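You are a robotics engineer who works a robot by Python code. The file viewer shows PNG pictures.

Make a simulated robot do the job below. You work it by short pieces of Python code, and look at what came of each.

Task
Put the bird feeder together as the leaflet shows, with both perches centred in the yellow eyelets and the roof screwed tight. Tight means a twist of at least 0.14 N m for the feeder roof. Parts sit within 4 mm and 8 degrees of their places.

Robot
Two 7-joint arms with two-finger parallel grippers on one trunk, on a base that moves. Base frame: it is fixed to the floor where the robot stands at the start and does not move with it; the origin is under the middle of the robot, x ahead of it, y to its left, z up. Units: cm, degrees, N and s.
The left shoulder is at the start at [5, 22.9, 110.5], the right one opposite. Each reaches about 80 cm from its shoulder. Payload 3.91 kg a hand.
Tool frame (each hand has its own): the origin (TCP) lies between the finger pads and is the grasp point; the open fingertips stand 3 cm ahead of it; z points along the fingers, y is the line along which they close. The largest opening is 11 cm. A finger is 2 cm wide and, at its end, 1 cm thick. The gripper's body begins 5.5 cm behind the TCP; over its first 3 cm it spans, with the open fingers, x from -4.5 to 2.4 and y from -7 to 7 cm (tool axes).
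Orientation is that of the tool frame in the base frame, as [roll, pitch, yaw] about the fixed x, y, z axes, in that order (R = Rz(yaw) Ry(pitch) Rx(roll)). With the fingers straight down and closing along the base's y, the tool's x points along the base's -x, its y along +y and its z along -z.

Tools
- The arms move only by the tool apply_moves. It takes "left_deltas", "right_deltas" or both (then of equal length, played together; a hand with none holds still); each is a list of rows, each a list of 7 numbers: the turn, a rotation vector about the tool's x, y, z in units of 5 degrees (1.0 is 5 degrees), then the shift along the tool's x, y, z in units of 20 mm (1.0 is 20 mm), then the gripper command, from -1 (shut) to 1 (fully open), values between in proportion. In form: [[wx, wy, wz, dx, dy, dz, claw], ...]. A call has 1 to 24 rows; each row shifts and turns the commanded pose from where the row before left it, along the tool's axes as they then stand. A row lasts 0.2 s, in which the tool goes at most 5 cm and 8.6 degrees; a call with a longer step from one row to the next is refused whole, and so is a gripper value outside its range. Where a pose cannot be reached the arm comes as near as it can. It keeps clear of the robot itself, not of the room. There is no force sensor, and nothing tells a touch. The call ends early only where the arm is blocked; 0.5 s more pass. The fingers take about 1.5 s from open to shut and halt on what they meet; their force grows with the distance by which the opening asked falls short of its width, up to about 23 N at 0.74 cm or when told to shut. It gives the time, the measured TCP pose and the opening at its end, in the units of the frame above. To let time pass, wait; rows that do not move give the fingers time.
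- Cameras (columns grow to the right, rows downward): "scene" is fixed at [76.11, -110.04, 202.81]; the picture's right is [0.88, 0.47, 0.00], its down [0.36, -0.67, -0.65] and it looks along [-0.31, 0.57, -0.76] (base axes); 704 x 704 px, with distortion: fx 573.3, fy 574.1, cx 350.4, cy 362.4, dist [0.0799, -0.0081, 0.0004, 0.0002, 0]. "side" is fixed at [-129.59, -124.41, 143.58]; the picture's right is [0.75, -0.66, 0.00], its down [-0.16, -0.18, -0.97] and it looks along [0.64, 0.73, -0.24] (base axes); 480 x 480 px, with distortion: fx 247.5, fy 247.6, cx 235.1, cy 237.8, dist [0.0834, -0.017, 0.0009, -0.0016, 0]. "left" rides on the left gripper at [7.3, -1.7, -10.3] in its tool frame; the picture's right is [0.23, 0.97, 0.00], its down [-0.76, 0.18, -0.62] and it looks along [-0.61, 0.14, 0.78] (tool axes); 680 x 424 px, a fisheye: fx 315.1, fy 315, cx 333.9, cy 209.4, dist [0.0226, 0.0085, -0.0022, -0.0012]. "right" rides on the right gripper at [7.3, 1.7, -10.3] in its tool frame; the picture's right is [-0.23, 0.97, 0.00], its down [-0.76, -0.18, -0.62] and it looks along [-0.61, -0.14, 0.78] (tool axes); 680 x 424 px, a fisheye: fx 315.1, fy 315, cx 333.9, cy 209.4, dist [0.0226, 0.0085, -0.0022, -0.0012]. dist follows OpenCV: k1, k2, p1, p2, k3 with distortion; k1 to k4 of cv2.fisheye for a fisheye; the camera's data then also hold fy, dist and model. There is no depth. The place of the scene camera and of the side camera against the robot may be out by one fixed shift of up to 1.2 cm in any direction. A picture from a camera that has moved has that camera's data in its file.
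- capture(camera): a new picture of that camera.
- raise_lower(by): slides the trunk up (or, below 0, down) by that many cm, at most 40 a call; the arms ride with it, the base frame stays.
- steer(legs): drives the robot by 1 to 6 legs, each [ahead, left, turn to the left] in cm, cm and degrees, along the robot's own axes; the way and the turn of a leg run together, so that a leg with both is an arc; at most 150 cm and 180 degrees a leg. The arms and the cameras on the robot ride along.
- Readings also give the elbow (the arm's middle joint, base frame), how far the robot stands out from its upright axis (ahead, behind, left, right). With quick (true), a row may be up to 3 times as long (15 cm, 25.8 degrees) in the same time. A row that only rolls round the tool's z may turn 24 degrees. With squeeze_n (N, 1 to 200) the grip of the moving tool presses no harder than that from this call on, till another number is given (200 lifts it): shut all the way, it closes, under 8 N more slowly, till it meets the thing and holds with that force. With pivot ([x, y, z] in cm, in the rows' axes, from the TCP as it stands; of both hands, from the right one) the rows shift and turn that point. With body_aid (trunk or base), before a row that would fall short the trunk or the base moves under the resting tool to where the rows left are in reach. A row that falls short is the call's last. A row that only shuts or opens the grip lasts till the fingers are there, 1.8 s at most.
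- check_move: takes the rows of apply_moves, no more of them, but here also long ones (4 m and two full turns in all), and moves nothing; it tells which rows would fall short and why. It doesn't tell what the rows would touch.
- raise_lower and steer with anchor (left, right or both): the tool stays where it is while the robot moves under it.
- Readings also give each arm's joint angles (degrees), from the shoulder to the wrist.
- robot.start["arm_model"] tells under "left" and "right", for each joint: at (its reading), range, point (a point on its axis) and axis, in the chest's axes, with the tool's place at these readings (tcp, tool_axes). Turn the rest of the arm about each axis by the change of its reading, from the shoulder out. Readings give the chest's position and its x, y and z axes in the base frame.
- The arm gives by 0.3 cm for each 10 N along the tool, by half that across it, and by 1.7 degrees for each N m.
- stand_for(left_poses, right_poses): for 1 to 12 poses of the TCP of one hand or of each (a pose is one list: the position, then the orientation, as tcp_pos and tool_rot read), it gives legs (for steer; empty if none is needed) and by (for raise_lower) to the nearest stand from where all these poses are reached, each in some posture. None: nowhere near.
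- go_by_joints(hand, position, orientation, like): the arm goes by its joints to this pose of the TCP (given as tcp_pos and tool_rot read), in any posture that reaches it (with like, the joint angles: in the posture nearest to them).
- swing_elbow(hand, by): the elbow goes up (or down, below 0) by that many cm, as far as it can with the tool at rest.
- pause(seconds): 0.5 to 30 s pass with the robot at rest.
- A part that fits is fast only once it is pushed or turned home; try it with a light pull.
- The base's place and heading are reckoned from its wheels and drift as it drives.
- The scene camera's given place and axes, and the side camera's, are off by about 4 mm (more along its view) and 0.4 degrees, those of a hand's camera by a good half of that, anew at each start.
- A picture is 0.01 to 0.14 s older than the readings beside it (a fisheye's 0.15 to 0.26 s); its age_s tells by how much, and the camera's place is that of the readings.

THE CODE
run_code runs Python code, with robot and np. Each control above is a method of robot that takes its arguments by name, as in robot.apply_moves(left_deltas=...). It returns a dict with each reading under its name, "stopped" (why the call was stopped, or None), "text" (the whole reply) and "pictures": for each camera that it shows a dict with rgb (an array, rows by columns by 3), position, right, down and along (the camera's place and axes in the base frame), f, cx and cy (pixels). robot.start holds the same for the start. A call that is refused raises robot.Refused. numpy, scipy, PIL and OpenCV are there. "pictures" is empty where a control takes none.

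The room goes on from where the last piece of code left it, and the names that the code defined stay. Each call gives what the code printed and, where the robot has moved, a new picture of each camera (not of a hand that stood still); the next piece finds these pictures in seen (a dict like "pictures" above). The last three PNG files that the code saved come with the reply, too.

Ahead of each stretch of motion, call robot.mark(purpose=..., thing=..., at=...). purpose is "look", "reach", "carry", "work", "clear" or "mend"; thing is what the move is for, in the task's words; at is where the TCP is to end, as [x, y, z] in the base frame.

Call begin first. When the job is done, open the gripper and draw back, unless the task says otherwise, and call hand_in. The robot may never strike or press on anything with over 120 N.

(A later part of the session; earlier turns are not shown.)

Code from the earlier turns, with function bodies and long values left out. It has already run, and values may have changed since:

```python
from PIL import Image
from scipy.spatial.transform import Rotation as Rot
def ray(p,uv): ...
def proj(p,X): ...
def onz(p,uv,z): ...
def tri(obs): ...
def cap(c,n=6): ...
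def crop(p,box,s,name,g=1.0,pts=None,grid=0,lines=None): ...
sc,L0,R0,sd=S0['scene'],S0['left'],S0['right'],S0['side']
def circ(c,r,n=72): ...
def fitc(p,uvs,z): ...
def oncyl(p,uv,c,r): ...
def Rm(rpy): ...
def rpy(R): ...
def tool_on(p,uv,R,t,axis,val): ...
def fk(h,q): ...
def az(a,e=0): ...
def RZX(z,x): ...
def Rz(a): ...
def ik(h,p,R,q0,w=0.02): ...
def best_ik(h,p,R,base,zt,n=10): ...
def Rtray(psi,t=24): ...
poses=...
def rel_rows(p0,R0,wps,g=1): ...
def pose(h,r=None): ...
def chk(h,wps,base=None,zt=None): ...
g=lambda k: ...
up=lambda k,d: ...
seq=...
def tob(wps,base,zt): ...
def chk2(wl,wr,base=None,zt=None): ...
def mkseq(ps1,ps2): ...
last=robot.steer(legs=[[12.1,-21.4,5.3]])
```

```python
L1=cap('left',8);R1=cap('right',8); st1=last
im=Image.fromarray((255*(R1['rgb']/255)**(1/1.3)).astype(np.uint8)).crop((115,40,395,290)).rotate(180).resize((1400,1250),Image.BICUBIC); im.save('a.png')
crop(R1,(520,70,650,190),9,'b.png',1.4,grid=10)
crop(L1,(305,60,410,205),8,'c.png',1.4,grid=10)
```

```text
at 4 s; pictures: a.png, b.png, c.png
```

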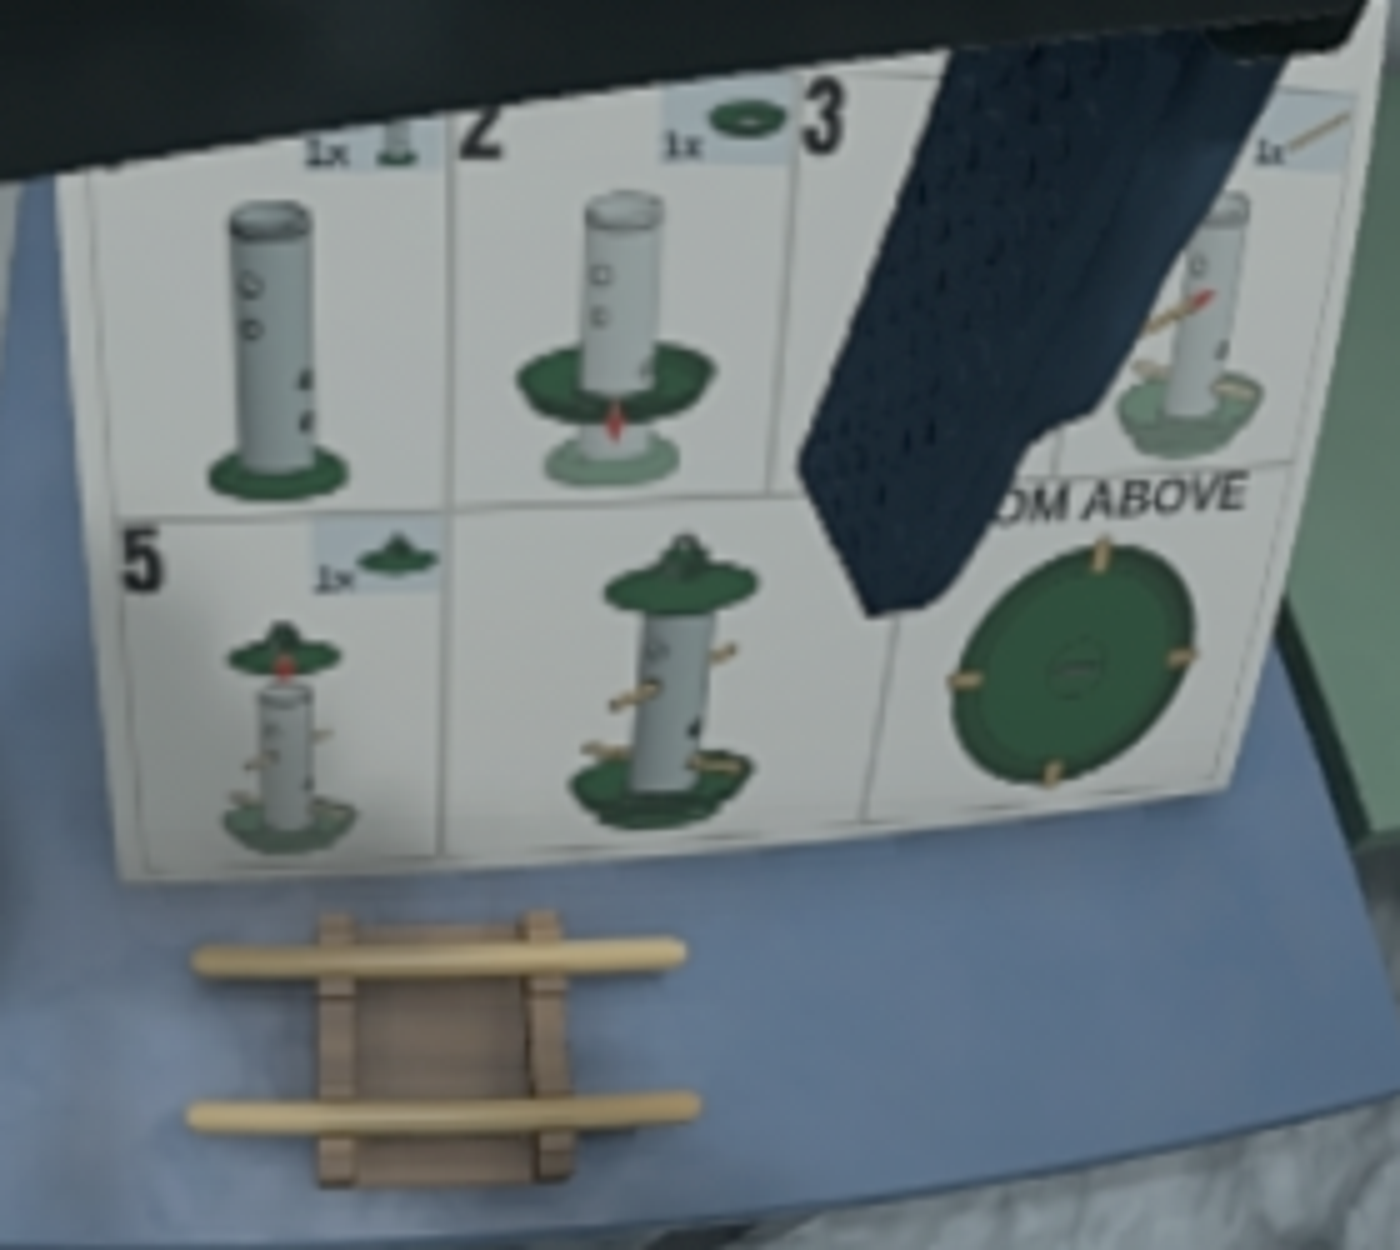

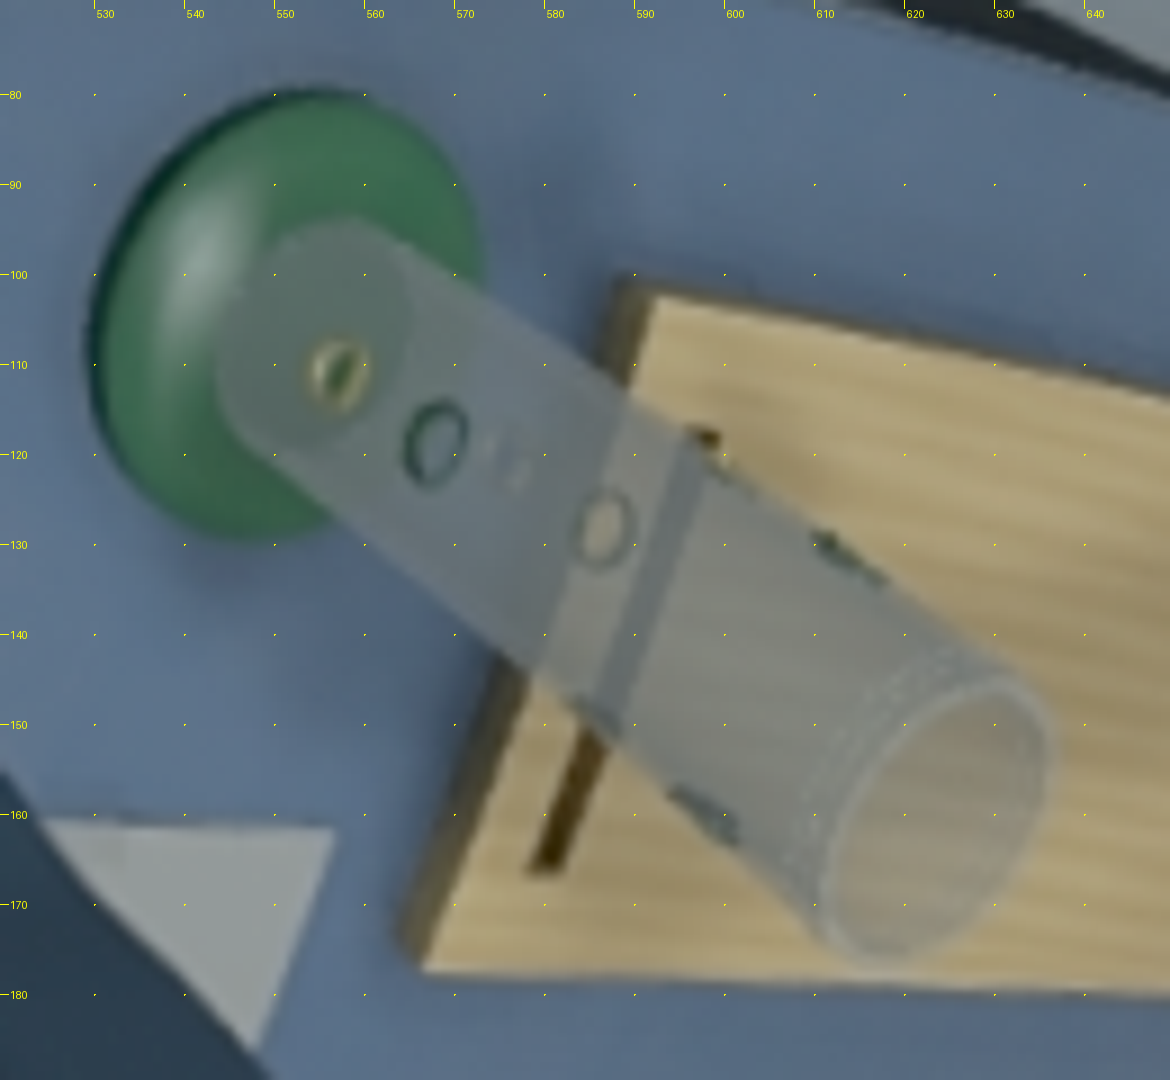

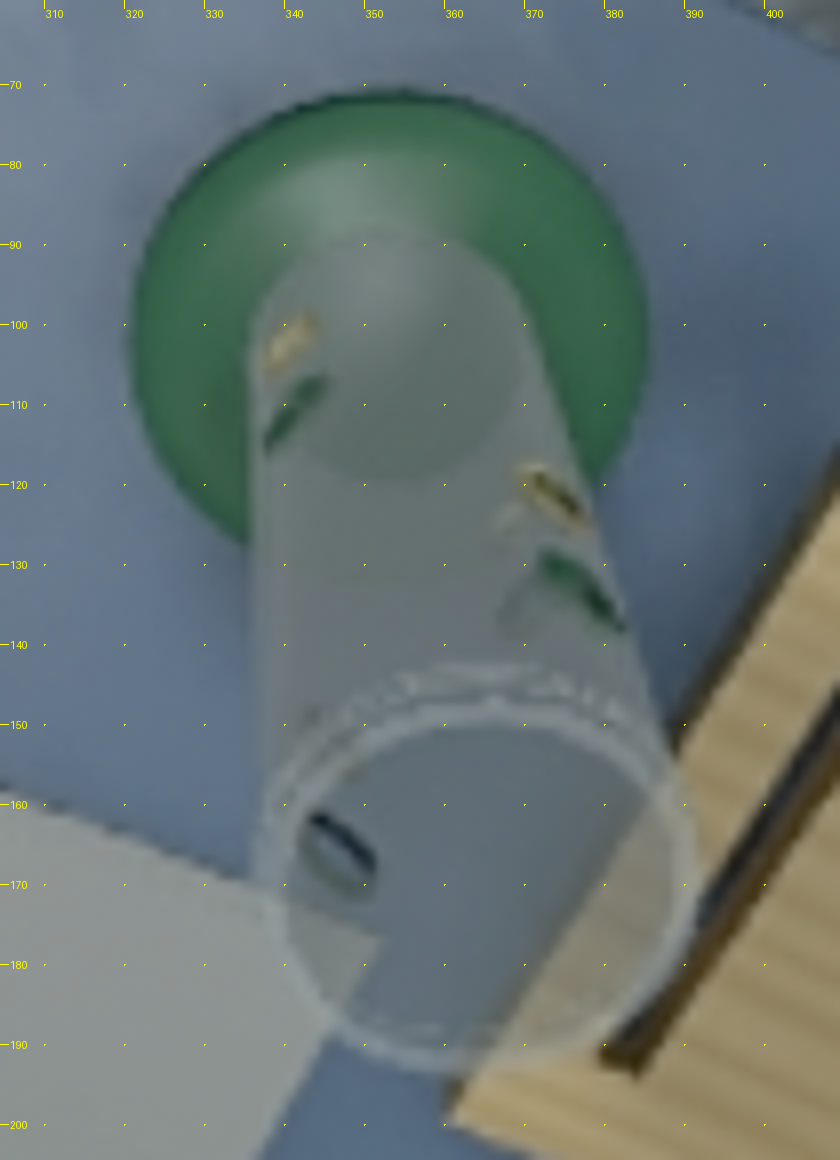

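```python
print('low y',tri([(R1,(557.2,111.3)),(L1,(340.7,102.3))]))
print('low g',tri([(R1,(567.8,118.8)),(L1,(341.3,111))]))
print('up y',tri([(R1,(598,118.8)),(L1,(374,121.7))]))
print('up g',tri([(R1,(613.5,131.5)),(L1,(377,133.2))]))
print('far up g',tri([(R1,(597.5,160)),(L1,(346.5,166.5))]))
print('board',tri([(R1,(566.3,177.5)),(L1,(360.7,199.3))]))
print('mat',tri([(R1,(556.7,161.7)),(L1,(352.5,176.3))]))
topL=[(338.5,170),(341,160),(352,150.5),(366,148),(380,152),(388,161),(390.5,171),(386,184),(376,191),(363,192.5),(350,189),(341,180)]
topR=[(611,167),(614,156),(622,147.5),(630,145.5),(635,149),(636.3,156),(633,166),(626,173.5),(618,176.5),(613,174)]
for z in [100.5,101,101.5]: print(z,fitc(L1,topL,z),fitc(R1,topR,z))
footL=[(321,103),(325,86),(337,74.5),(353,70.7),(370,75),(382,87),(385.5,102),(381,117),(335,127.5),(325,118)]
footR=[(529,108),(532,95),(541,84),(554,79),(565,82),(571.5,90),(573,99),(555,128),(546,129.7),(535,124)]
for z in [80,80.5]: print(z,fitc(L1,footL,z),fitc(R1,footR,z))
crop(R1,(390,60,500,170),9,'a.png',1.6,grid=10)
crop(L1,(150,10,270,130),9,'b.png',1.6,grid=10)
crop(R1,(245,40,385,125),9,'c.png',1.4,grid=10)
```

```text
low y (array([ 54.78958935, -17.96823995,  86.0753612 ]), [array([-0. ,  0.4]), array([ 0.2, -0.5])])
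low g (array([ 54.80892965, -17.9196805 ,  89.36112382]), [array([-0.1,  0.7]), array([ 0.4, -0.8])])
up y (array([ 53.38140768, -14.20266092,  92.89413557]), [array([-0.2,  1.8]), array([ 1.1, -2.2])])
up g (array([ 53.22091885, -14.5335533 ,  97.28370372]), [array([-0.1,  0.5]), array([ 0.3, -0.6])])
far up g (array([ 58.24681166, -16.25607708,  97.31859387]), [array([-0. ,  0.7]), array([ 0.3, -0.8])])
board (array([72.15654843, -8.0110607 , 82.51555768]), [array([-0. ,  0.3]), array([ 0.1, -0.3])])
mat (array([ 68.90714887, -10.73587427,  80.86496393]), [array([-0. ,  0.4]), array([ 0.2, -0.5])])
100.5 (array([ 56.55, -14.98,   2.77]), np.float64(0.07)) (array([ 56.54, -13.6 ,   2.84]), np.float64(0.12))
101 (array([ 56.28, -15.13,   2.72]), np.float64(0.07)) (array([ 56.19, -14.26,   2.8 ]), np.float64(0.11))
101.5 (array([ 56.  , -15.28,   2.67]), np.float64(0.07)) (array([ 55.85, -14.91,   2.75]), np.float64(0.11))
80 (array([ 56.2 , -15.29,   5.26]), np.float64(0.05)) (array([ 55.94, -14.8 ,   5.44]), np.float64(0.08))
80.5 (array([ 56.04, -15.38,   5.21]), np.float64(0.05)) (array([ 55.74, -15.18,   5.38]), np.float64(0.07))
at 4 s; pictures: a.png, b.png, c.png
```

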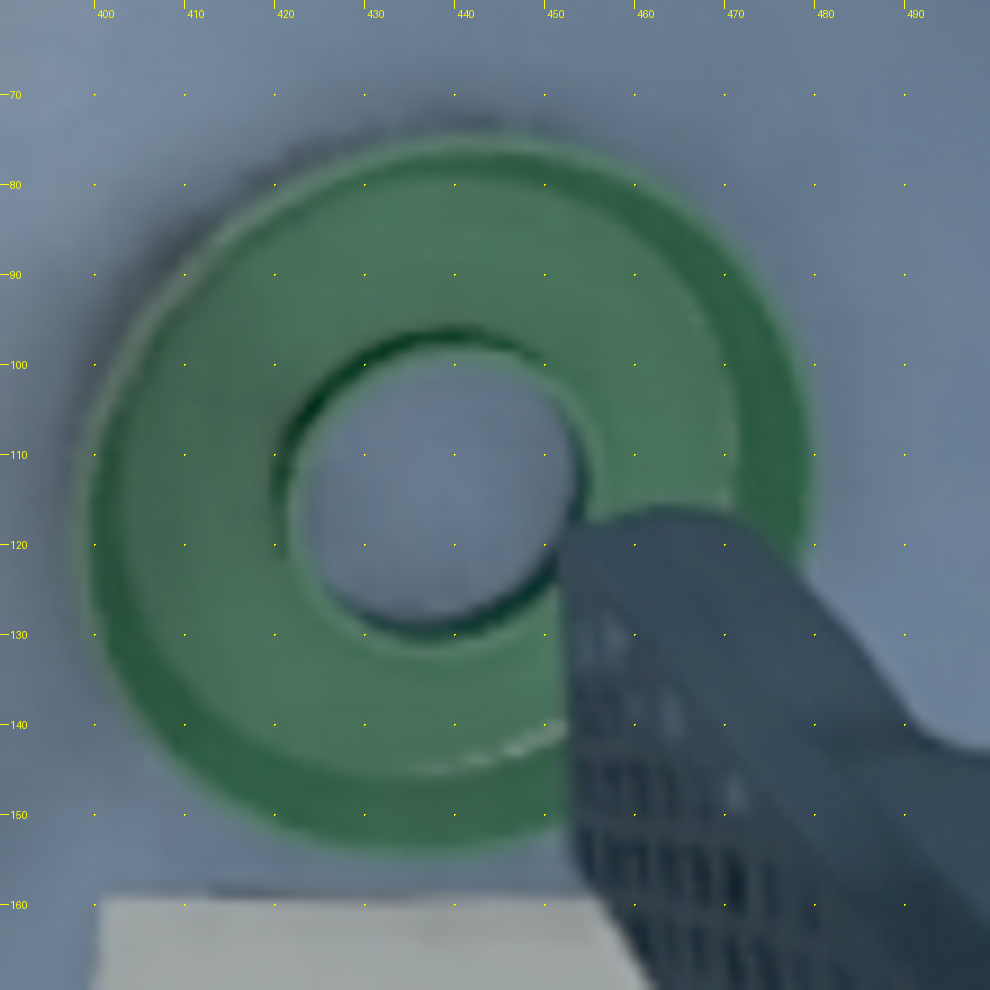

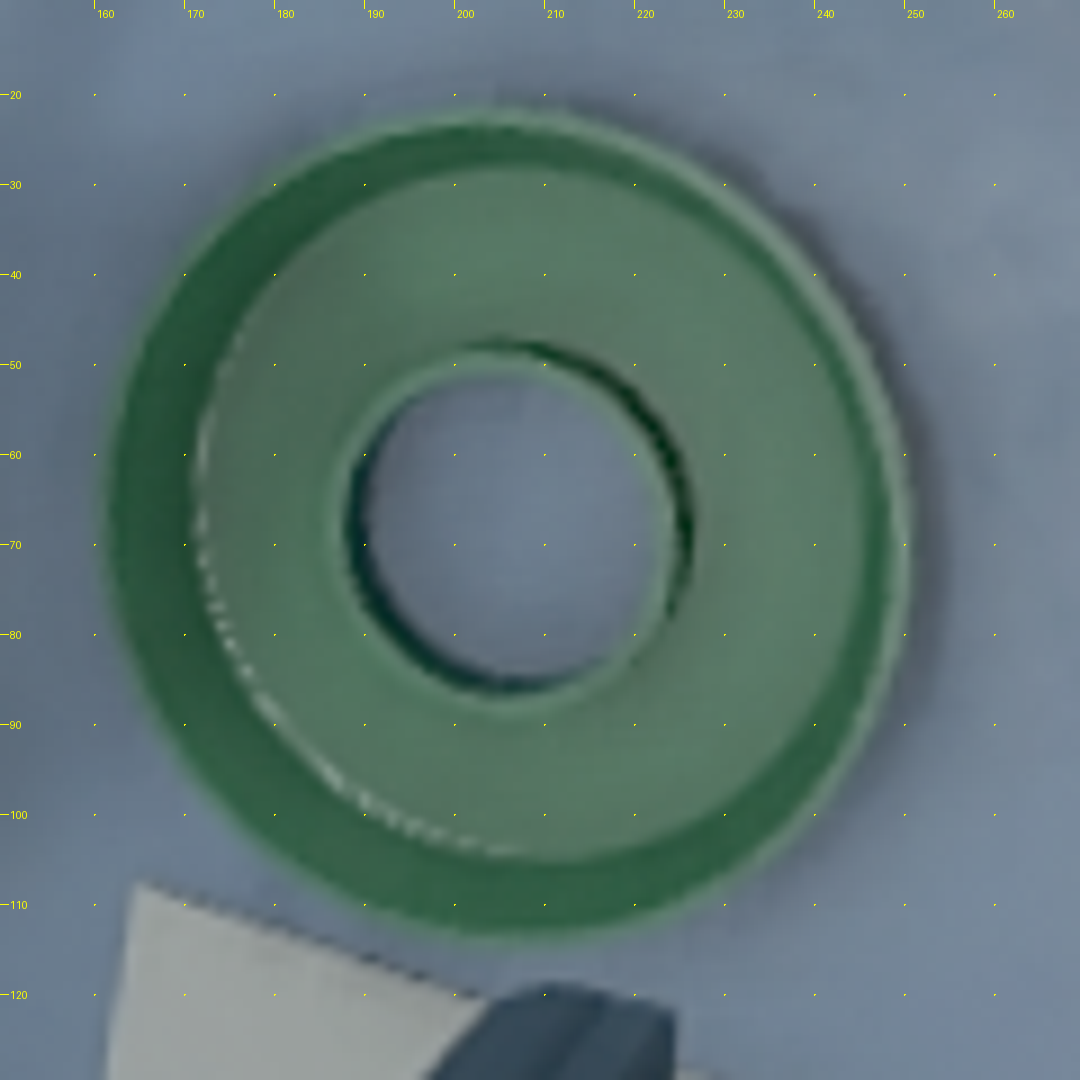

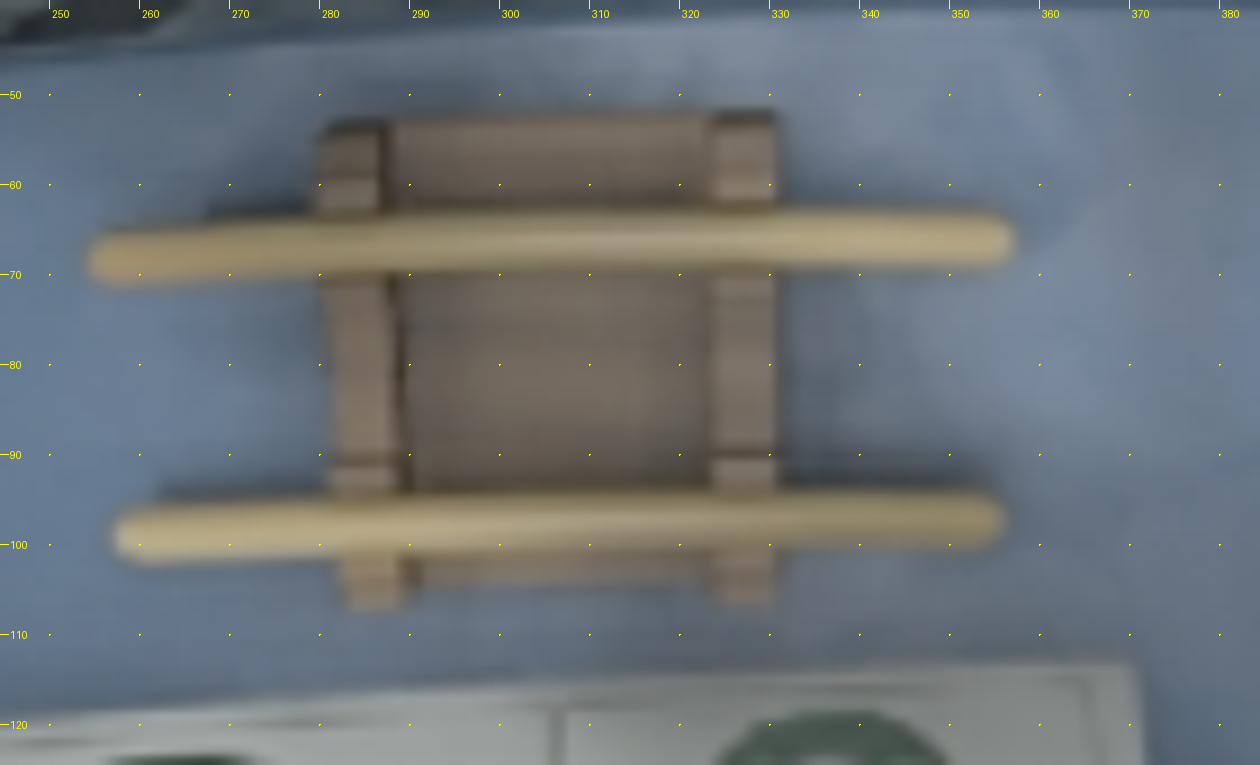

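```python
rimR=[(397.7,118),(401,101),(413,85),(428,76.5),(442,74),(458,77.5),(471,87),(478.5,99),(480.5,110),(450,152.5),(435,155),(419,152),(406,143),(399.5,131)]
rimL=[(160,66),(164,47),(175,32),(189,23.8),(205,21.3),(222,25.5),(238,37.5),(248,55),(250.7,71),(247,90),(237,104),(222,113),(207,115),(190,111.5),(174,100),(163.5,84)]
flR=[(403.3,117),(407,100),(420,85),(440,79.3),(455,83),(467,94),(471.5,108),(452,140),(435,145.5),(420,143),(408,133)]
flL=[(171.5,63),(176,47),(188,33.5),(207,28),(224,32),(239,46),(245.5,67),(241,88),(228,101),(211,105),(196,102),(183,93),(174,78)]
for z in [82,82.5,83]: print('rim',z,fitc(R1,rimR,z),fitc(L1,rimL,z))
for z in [80,80.5,81]: print('floor',z,fitc(R1,flR,z),fitc(L1,flL,z))
from scipy.interpolate import CubicSpline, PchipInterpolator
from scipy.spatial.transform import RotationSpline, Slerp
CMD={h:pose(h) for h in ('left','right')}; GR={'left':1.0,'right':1.0}
def gcmd(w): return float(np.clip(w/5.5-1,-1,1))
def curve(start,wps):
    W=[start]+list(wps); Ps=np.array([w[0] for w in W],float); Rs=Rot.from_matrix(np.array([w[1] for w in W]))
    d=[max(np.linalg.norm(Ps[i+1]-Ps[i])/4,np.degrees((Rs[i].inv()*Rs[i+1]).magnitude())/8,1e-3) for i in range(len(W)-1)]
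    t=np.r_[0,np.cumsum(d)]; t/=t[-1]
    if len(W)==2: fp=lambda s:Ps[0]+np.outer(s,Ps[1]-Ps[0]); fr=Slerp(t,Rs)
    else: fp=PchipInterpolator(t,Ps); fr=RotationSpline(t,Rs)
    return fp,fr
def ease(n,a=0.2):
    u=(np.arange(n)+.5)/n; v=np.minimum(1,np.minimum(u,1-u)/a+.15) if n>3 else np.ones(n); s=np.cumsum(v); return np.clip(s/s[-1],0,1)
def plan(tg,vmax=4.0,wmax=8.3,n=None):
    cv={h:curve(CMD[h],w) for h,w in tg.items()}
    N=n or 1
    while True:
        s=ease(N); ok=True; out={}
        for h,(fp,fr) in cv.items():
            Ps=fp(s); Rs=fr(s).as_matrix(); out[h]=list(zip(Ps,Rs))
            rows=np.array(rel_rows(*CMD[h],out[h]))
            if np.linalg.norm(rows[:,3:6],axis=1).max()*2>vmax or np.linalg.norm(rows[:,:3],axis=1).max()*5>wmax: ok=False
        if ok: return out
        N+=1
def mkrows(pl,grip=None,gspan=(0,1)):
    rows={}
    for h,w in pl.items():
        rw=rel_rows(*CMD[h],w); g1=(grip or {}).get(h,GR[h]); N=len(rw)
        for i in range(N):
            u=np.clip(((i+1)/N-gspan[0])/(gspan[1]-gspan[0]),0,1); rw[i][6]=float(GR[h]+(g1-GR[h])*u)
        rows[h]=rw
    return rows
def check(pl):
    rows=mkrows(pl); return robot.check_move(**{h+'_deltas':r[:24] for h,r in rows.items()})['text']
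def show(r=None,hs=('left','right')):
    r=r or last
    print('t',r['time_s'],'stopped',r['stopped'],'chest',r.get('chest position'))
    for h in hs:
        p,R=pose(h,r); print(h,p,r[h+'_tool_rot'],'open',r[h+'_opening'],'err',np.round(p-CMD[h][0],2),np.round(np.degrees(Rot.from_matrix(R@CMD[h][1].T).as_rotvec()),2),'\n    q',r[h+'_joint angles'],'elb',r[h+'_elbow'])
def run(pl,grip=None,gspan=(0,1),**kw):
    global last
    rows=mkrows(pl,grip,gspan); N=len(next(iter(rows.values())))
    k=int(np.ceil(N/24)); sz=int(np.ceil(N/k))
    for i in range(0,N,sz):
        last=robot.apply_moves(**{h+'_deltas':r[i:i+sz] for h,r in rows.items()},**kw)
        j=min(i+sz,N)-1
        for h in rows: CMD[h]=pl[h][j]; GR[h]=rows[h][j][6]
        if last['stopped']:
            print('STOPPED',last['stopped']); print(last['text']); break
    show(hs=tuple(pl))
TU=np.array([55.9,-15.3,80.3])
```

```text
rim 82 (array([ 56.68, -39.3 ,   7.64]), np.float64(0.05)) (array([ 56.93, -39.35,   7.61]), np.float64(0.02))
rim 82.5 (array([ 56.47, -39.45,   7.56]), np.float64(0.05)) (array([ 56.76, -39.18,   7.53]), np.float64(0.02))
rim 83 (array([ 56.25, -39.61,   7.48]), np.float64(0.05)) (array([ 56.59, -39.01,   7.45]), np.float64(0.02))
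floor 80 (array([ 56.93, -39.1 ,   6.45]), np.float64(0.07)) (array([ 57.07, -39.41,   6.45]), np.float64(0.04))
floor 80.5 (array([ 56.72, -39.25,   6.39]), np.float64(0.07)) (array([ 56.9 , -39.24,   6.38]), np.float64(0.04))
floor 81 (array([ 56.51, -39.41,   6.32]), np.float64(0.07)) (array([ 56.74, -39.08,   6.32]), np.float64(0.04))
at 4 s; pictures: none, as the robot has not moved
```

```python
TR=np.array([56.7,-39.3,80.]); PS=-135; TT=27
Rt=Rtray(PS,TT); tip=np.array([TR[0],TR[1],81.1])+6.88*az(PS); ptr=tip-3*Rt[:,2]
pre=ptr-5*Rt[:,2]
Rh=RZX(az(-64),[0,0,1]); ph=np.array([TU[0],TU[1],97.5])+17*az(116)
Rmid=Slerp([0,1],Rot.from_matrix([CMD['left'][1],Rh]))(0.5).as_matrix()
pl=plan({'right':[(pre,Rt)],'left':[(np.array([45.5,-5,111.]),Rmid),(ph,Rh)]})
print(len(pl['left']),pre,ph); t=check(pl); print(t)
if t.startswith('every'):
    robot.mark(purpose='reach',thing='feeder tray',at=list(map(float,ptr)))
    run(pl,grip={'right':gcmd(2.2)})
```

```text
19 [ 49.26694726 -46.73305274  88.22805219] [ 4.84476905e+01 -2.05012129e-02  9.75000000e+01]
every row is in reach
t 8.5 stopped None chest [13.01, -20.55, 120.12]
right [ 49.39 -46.8   88.19] [152.9, -0.1, 135.1] open 2.21 err [ 0.12 -0.07 -0.04] [0.14 0.   0.1 ] 
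    q [21.4, 87.4, -55.0, 130.4, -120.4, 40.1, -79.1] elb [24.98, -73.75, 117.74]
left [48.56 -0.18 97.51] [89.9, -89.9, 26.0] open 11.0 err [ 0.11 -0.16  0.01] [-0.04  0.09 -0.1 ] 
    q [27.8, 74.5, -66.3, 115.2, 12.3, 35.2, -139.1] elb [18.5, 32.49, 111.61]
at 9 s; pictures: scene, right, left, side
```

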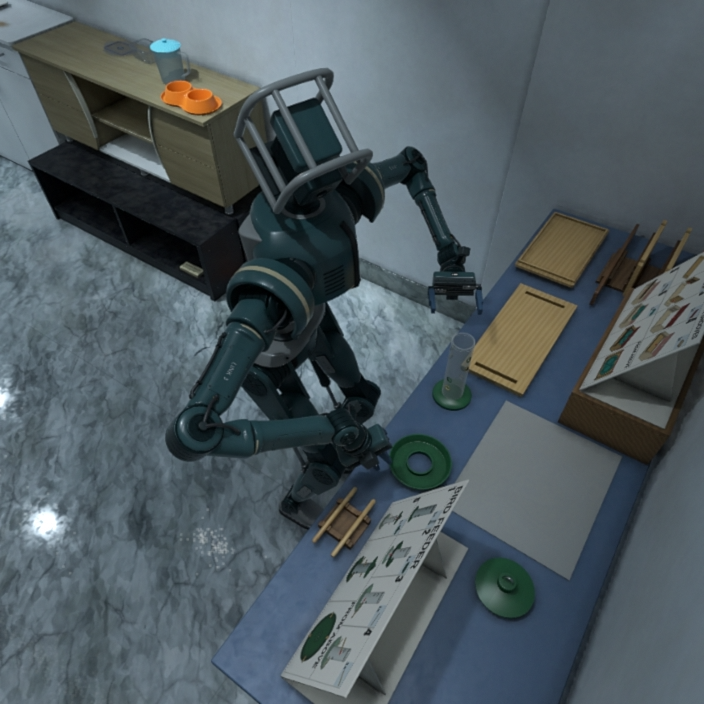

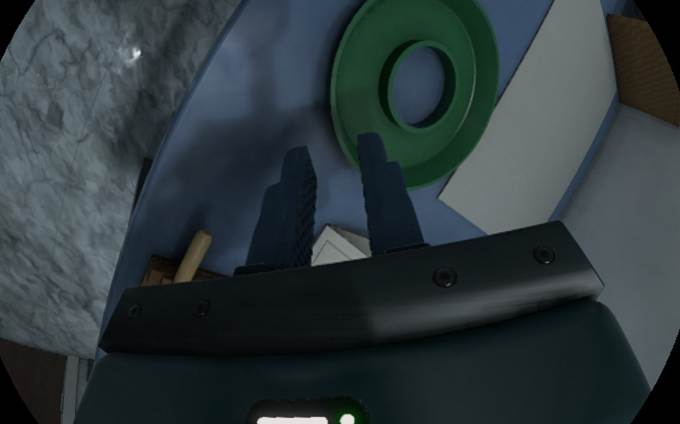

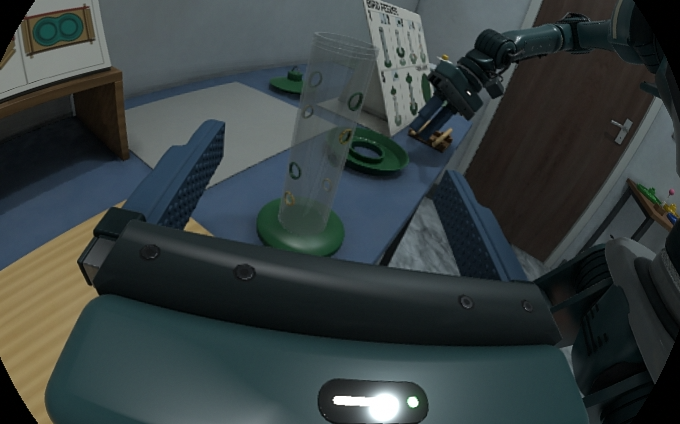

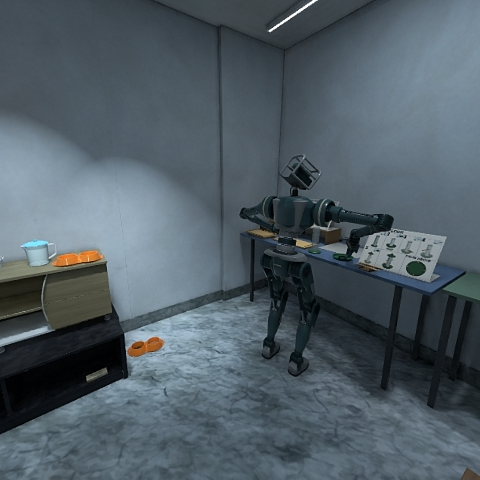

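```python
L2=cap('left',8);R2=cap('right',8); st2=last
crop(R2,(270,0,520,270),5,'a.png',1.7,grid=10)
crop(L2,(245,20,425,265),5,'b.png',1.6,grid=10)
crop(L2,(330,0,480,190),7,'c.png',1.6,grid=10)
```

```text
at 9 s; pictures: a.png, b.png, c.png
```

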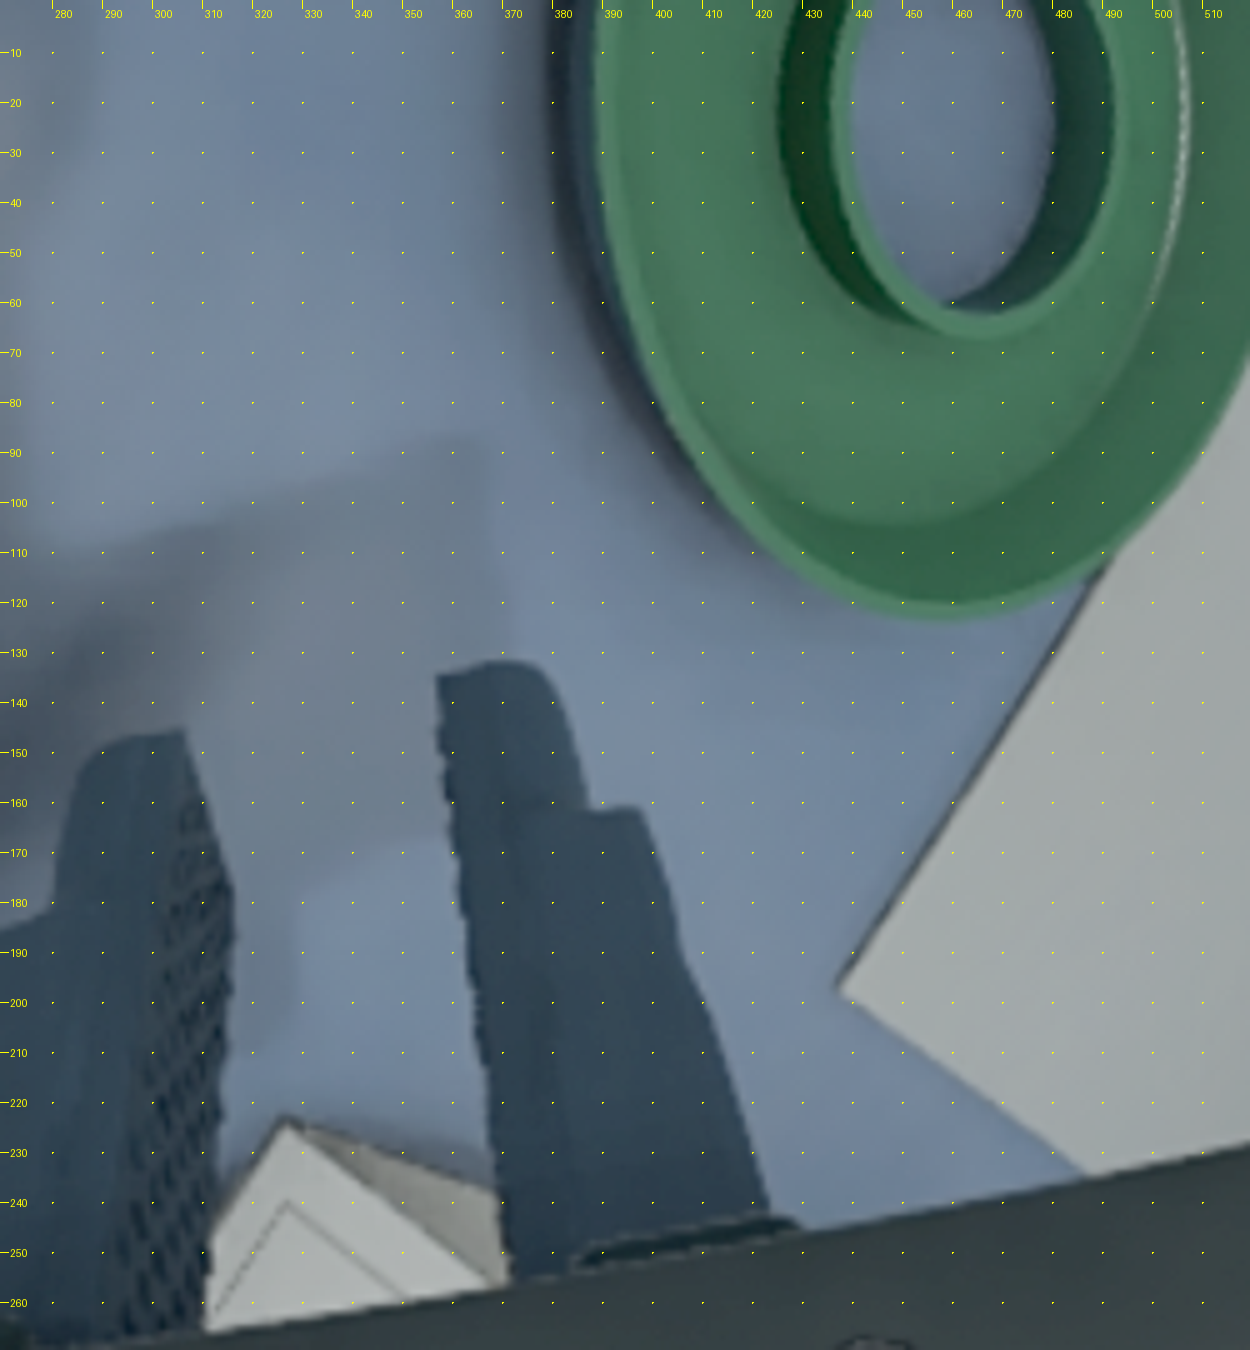

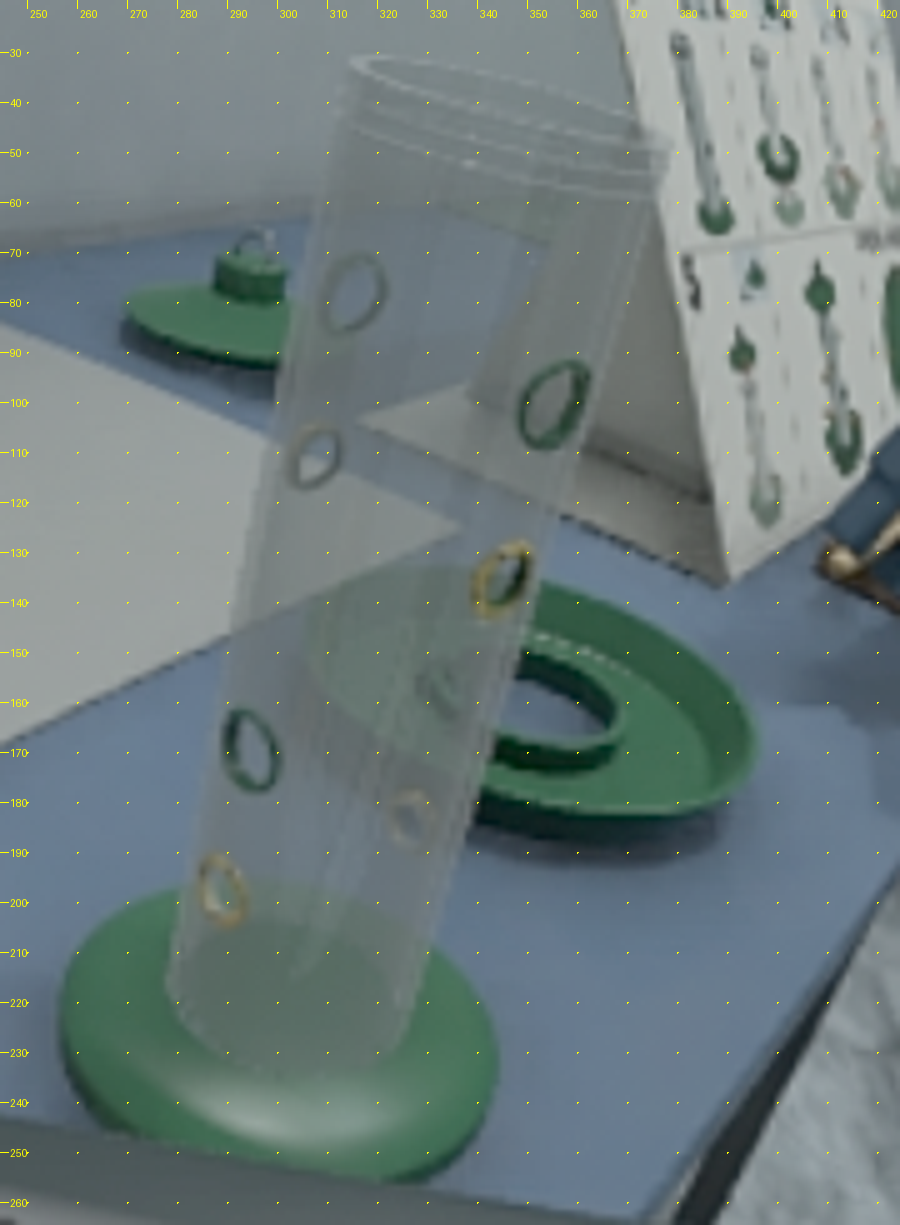

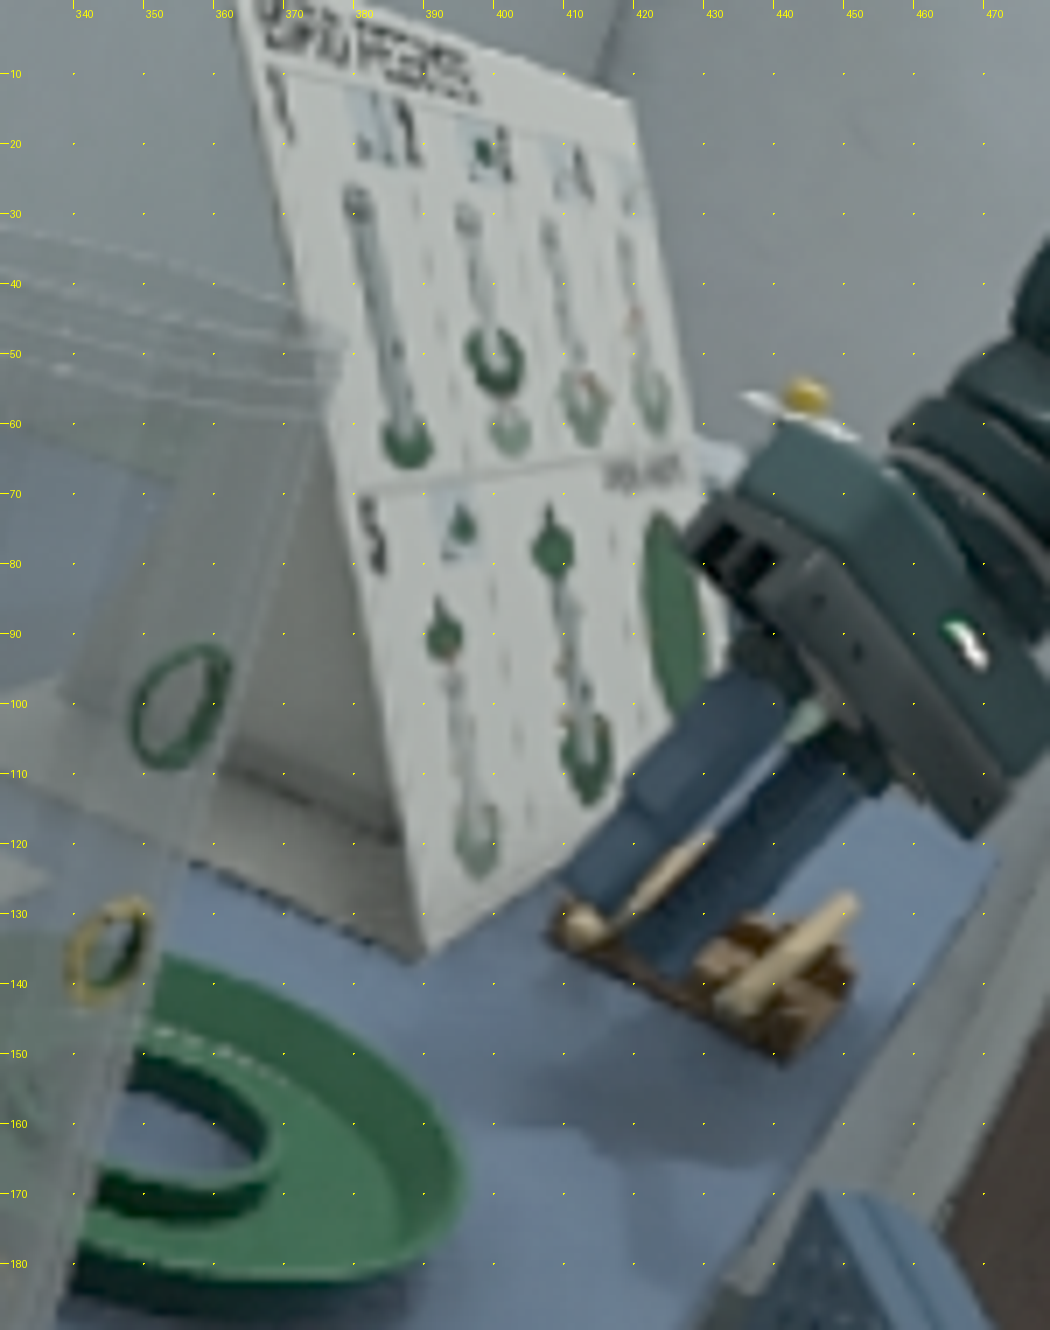

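```python
sc2=cap('scene',6); R2=cap('right',8); L2=cap('left',8)
a=np.hstack([sc['rgb'][310:570,290:530],seen['scene']['rgb'][310:570,290:530],sc2['rgb'][310:570,290:530]])
Image.fromarray(a).resize((1440,520),Image.BICUBIC).save('a.png')
Image.fromarray(np.vstack([R2['rgb'],L2['rgb']])).save('b.png')
crop(R2,(370,0,560,140),7,'c.png',1.7,grid=10)
```

```text
at 9 s; pictures: a.png, b.png, c.png
```

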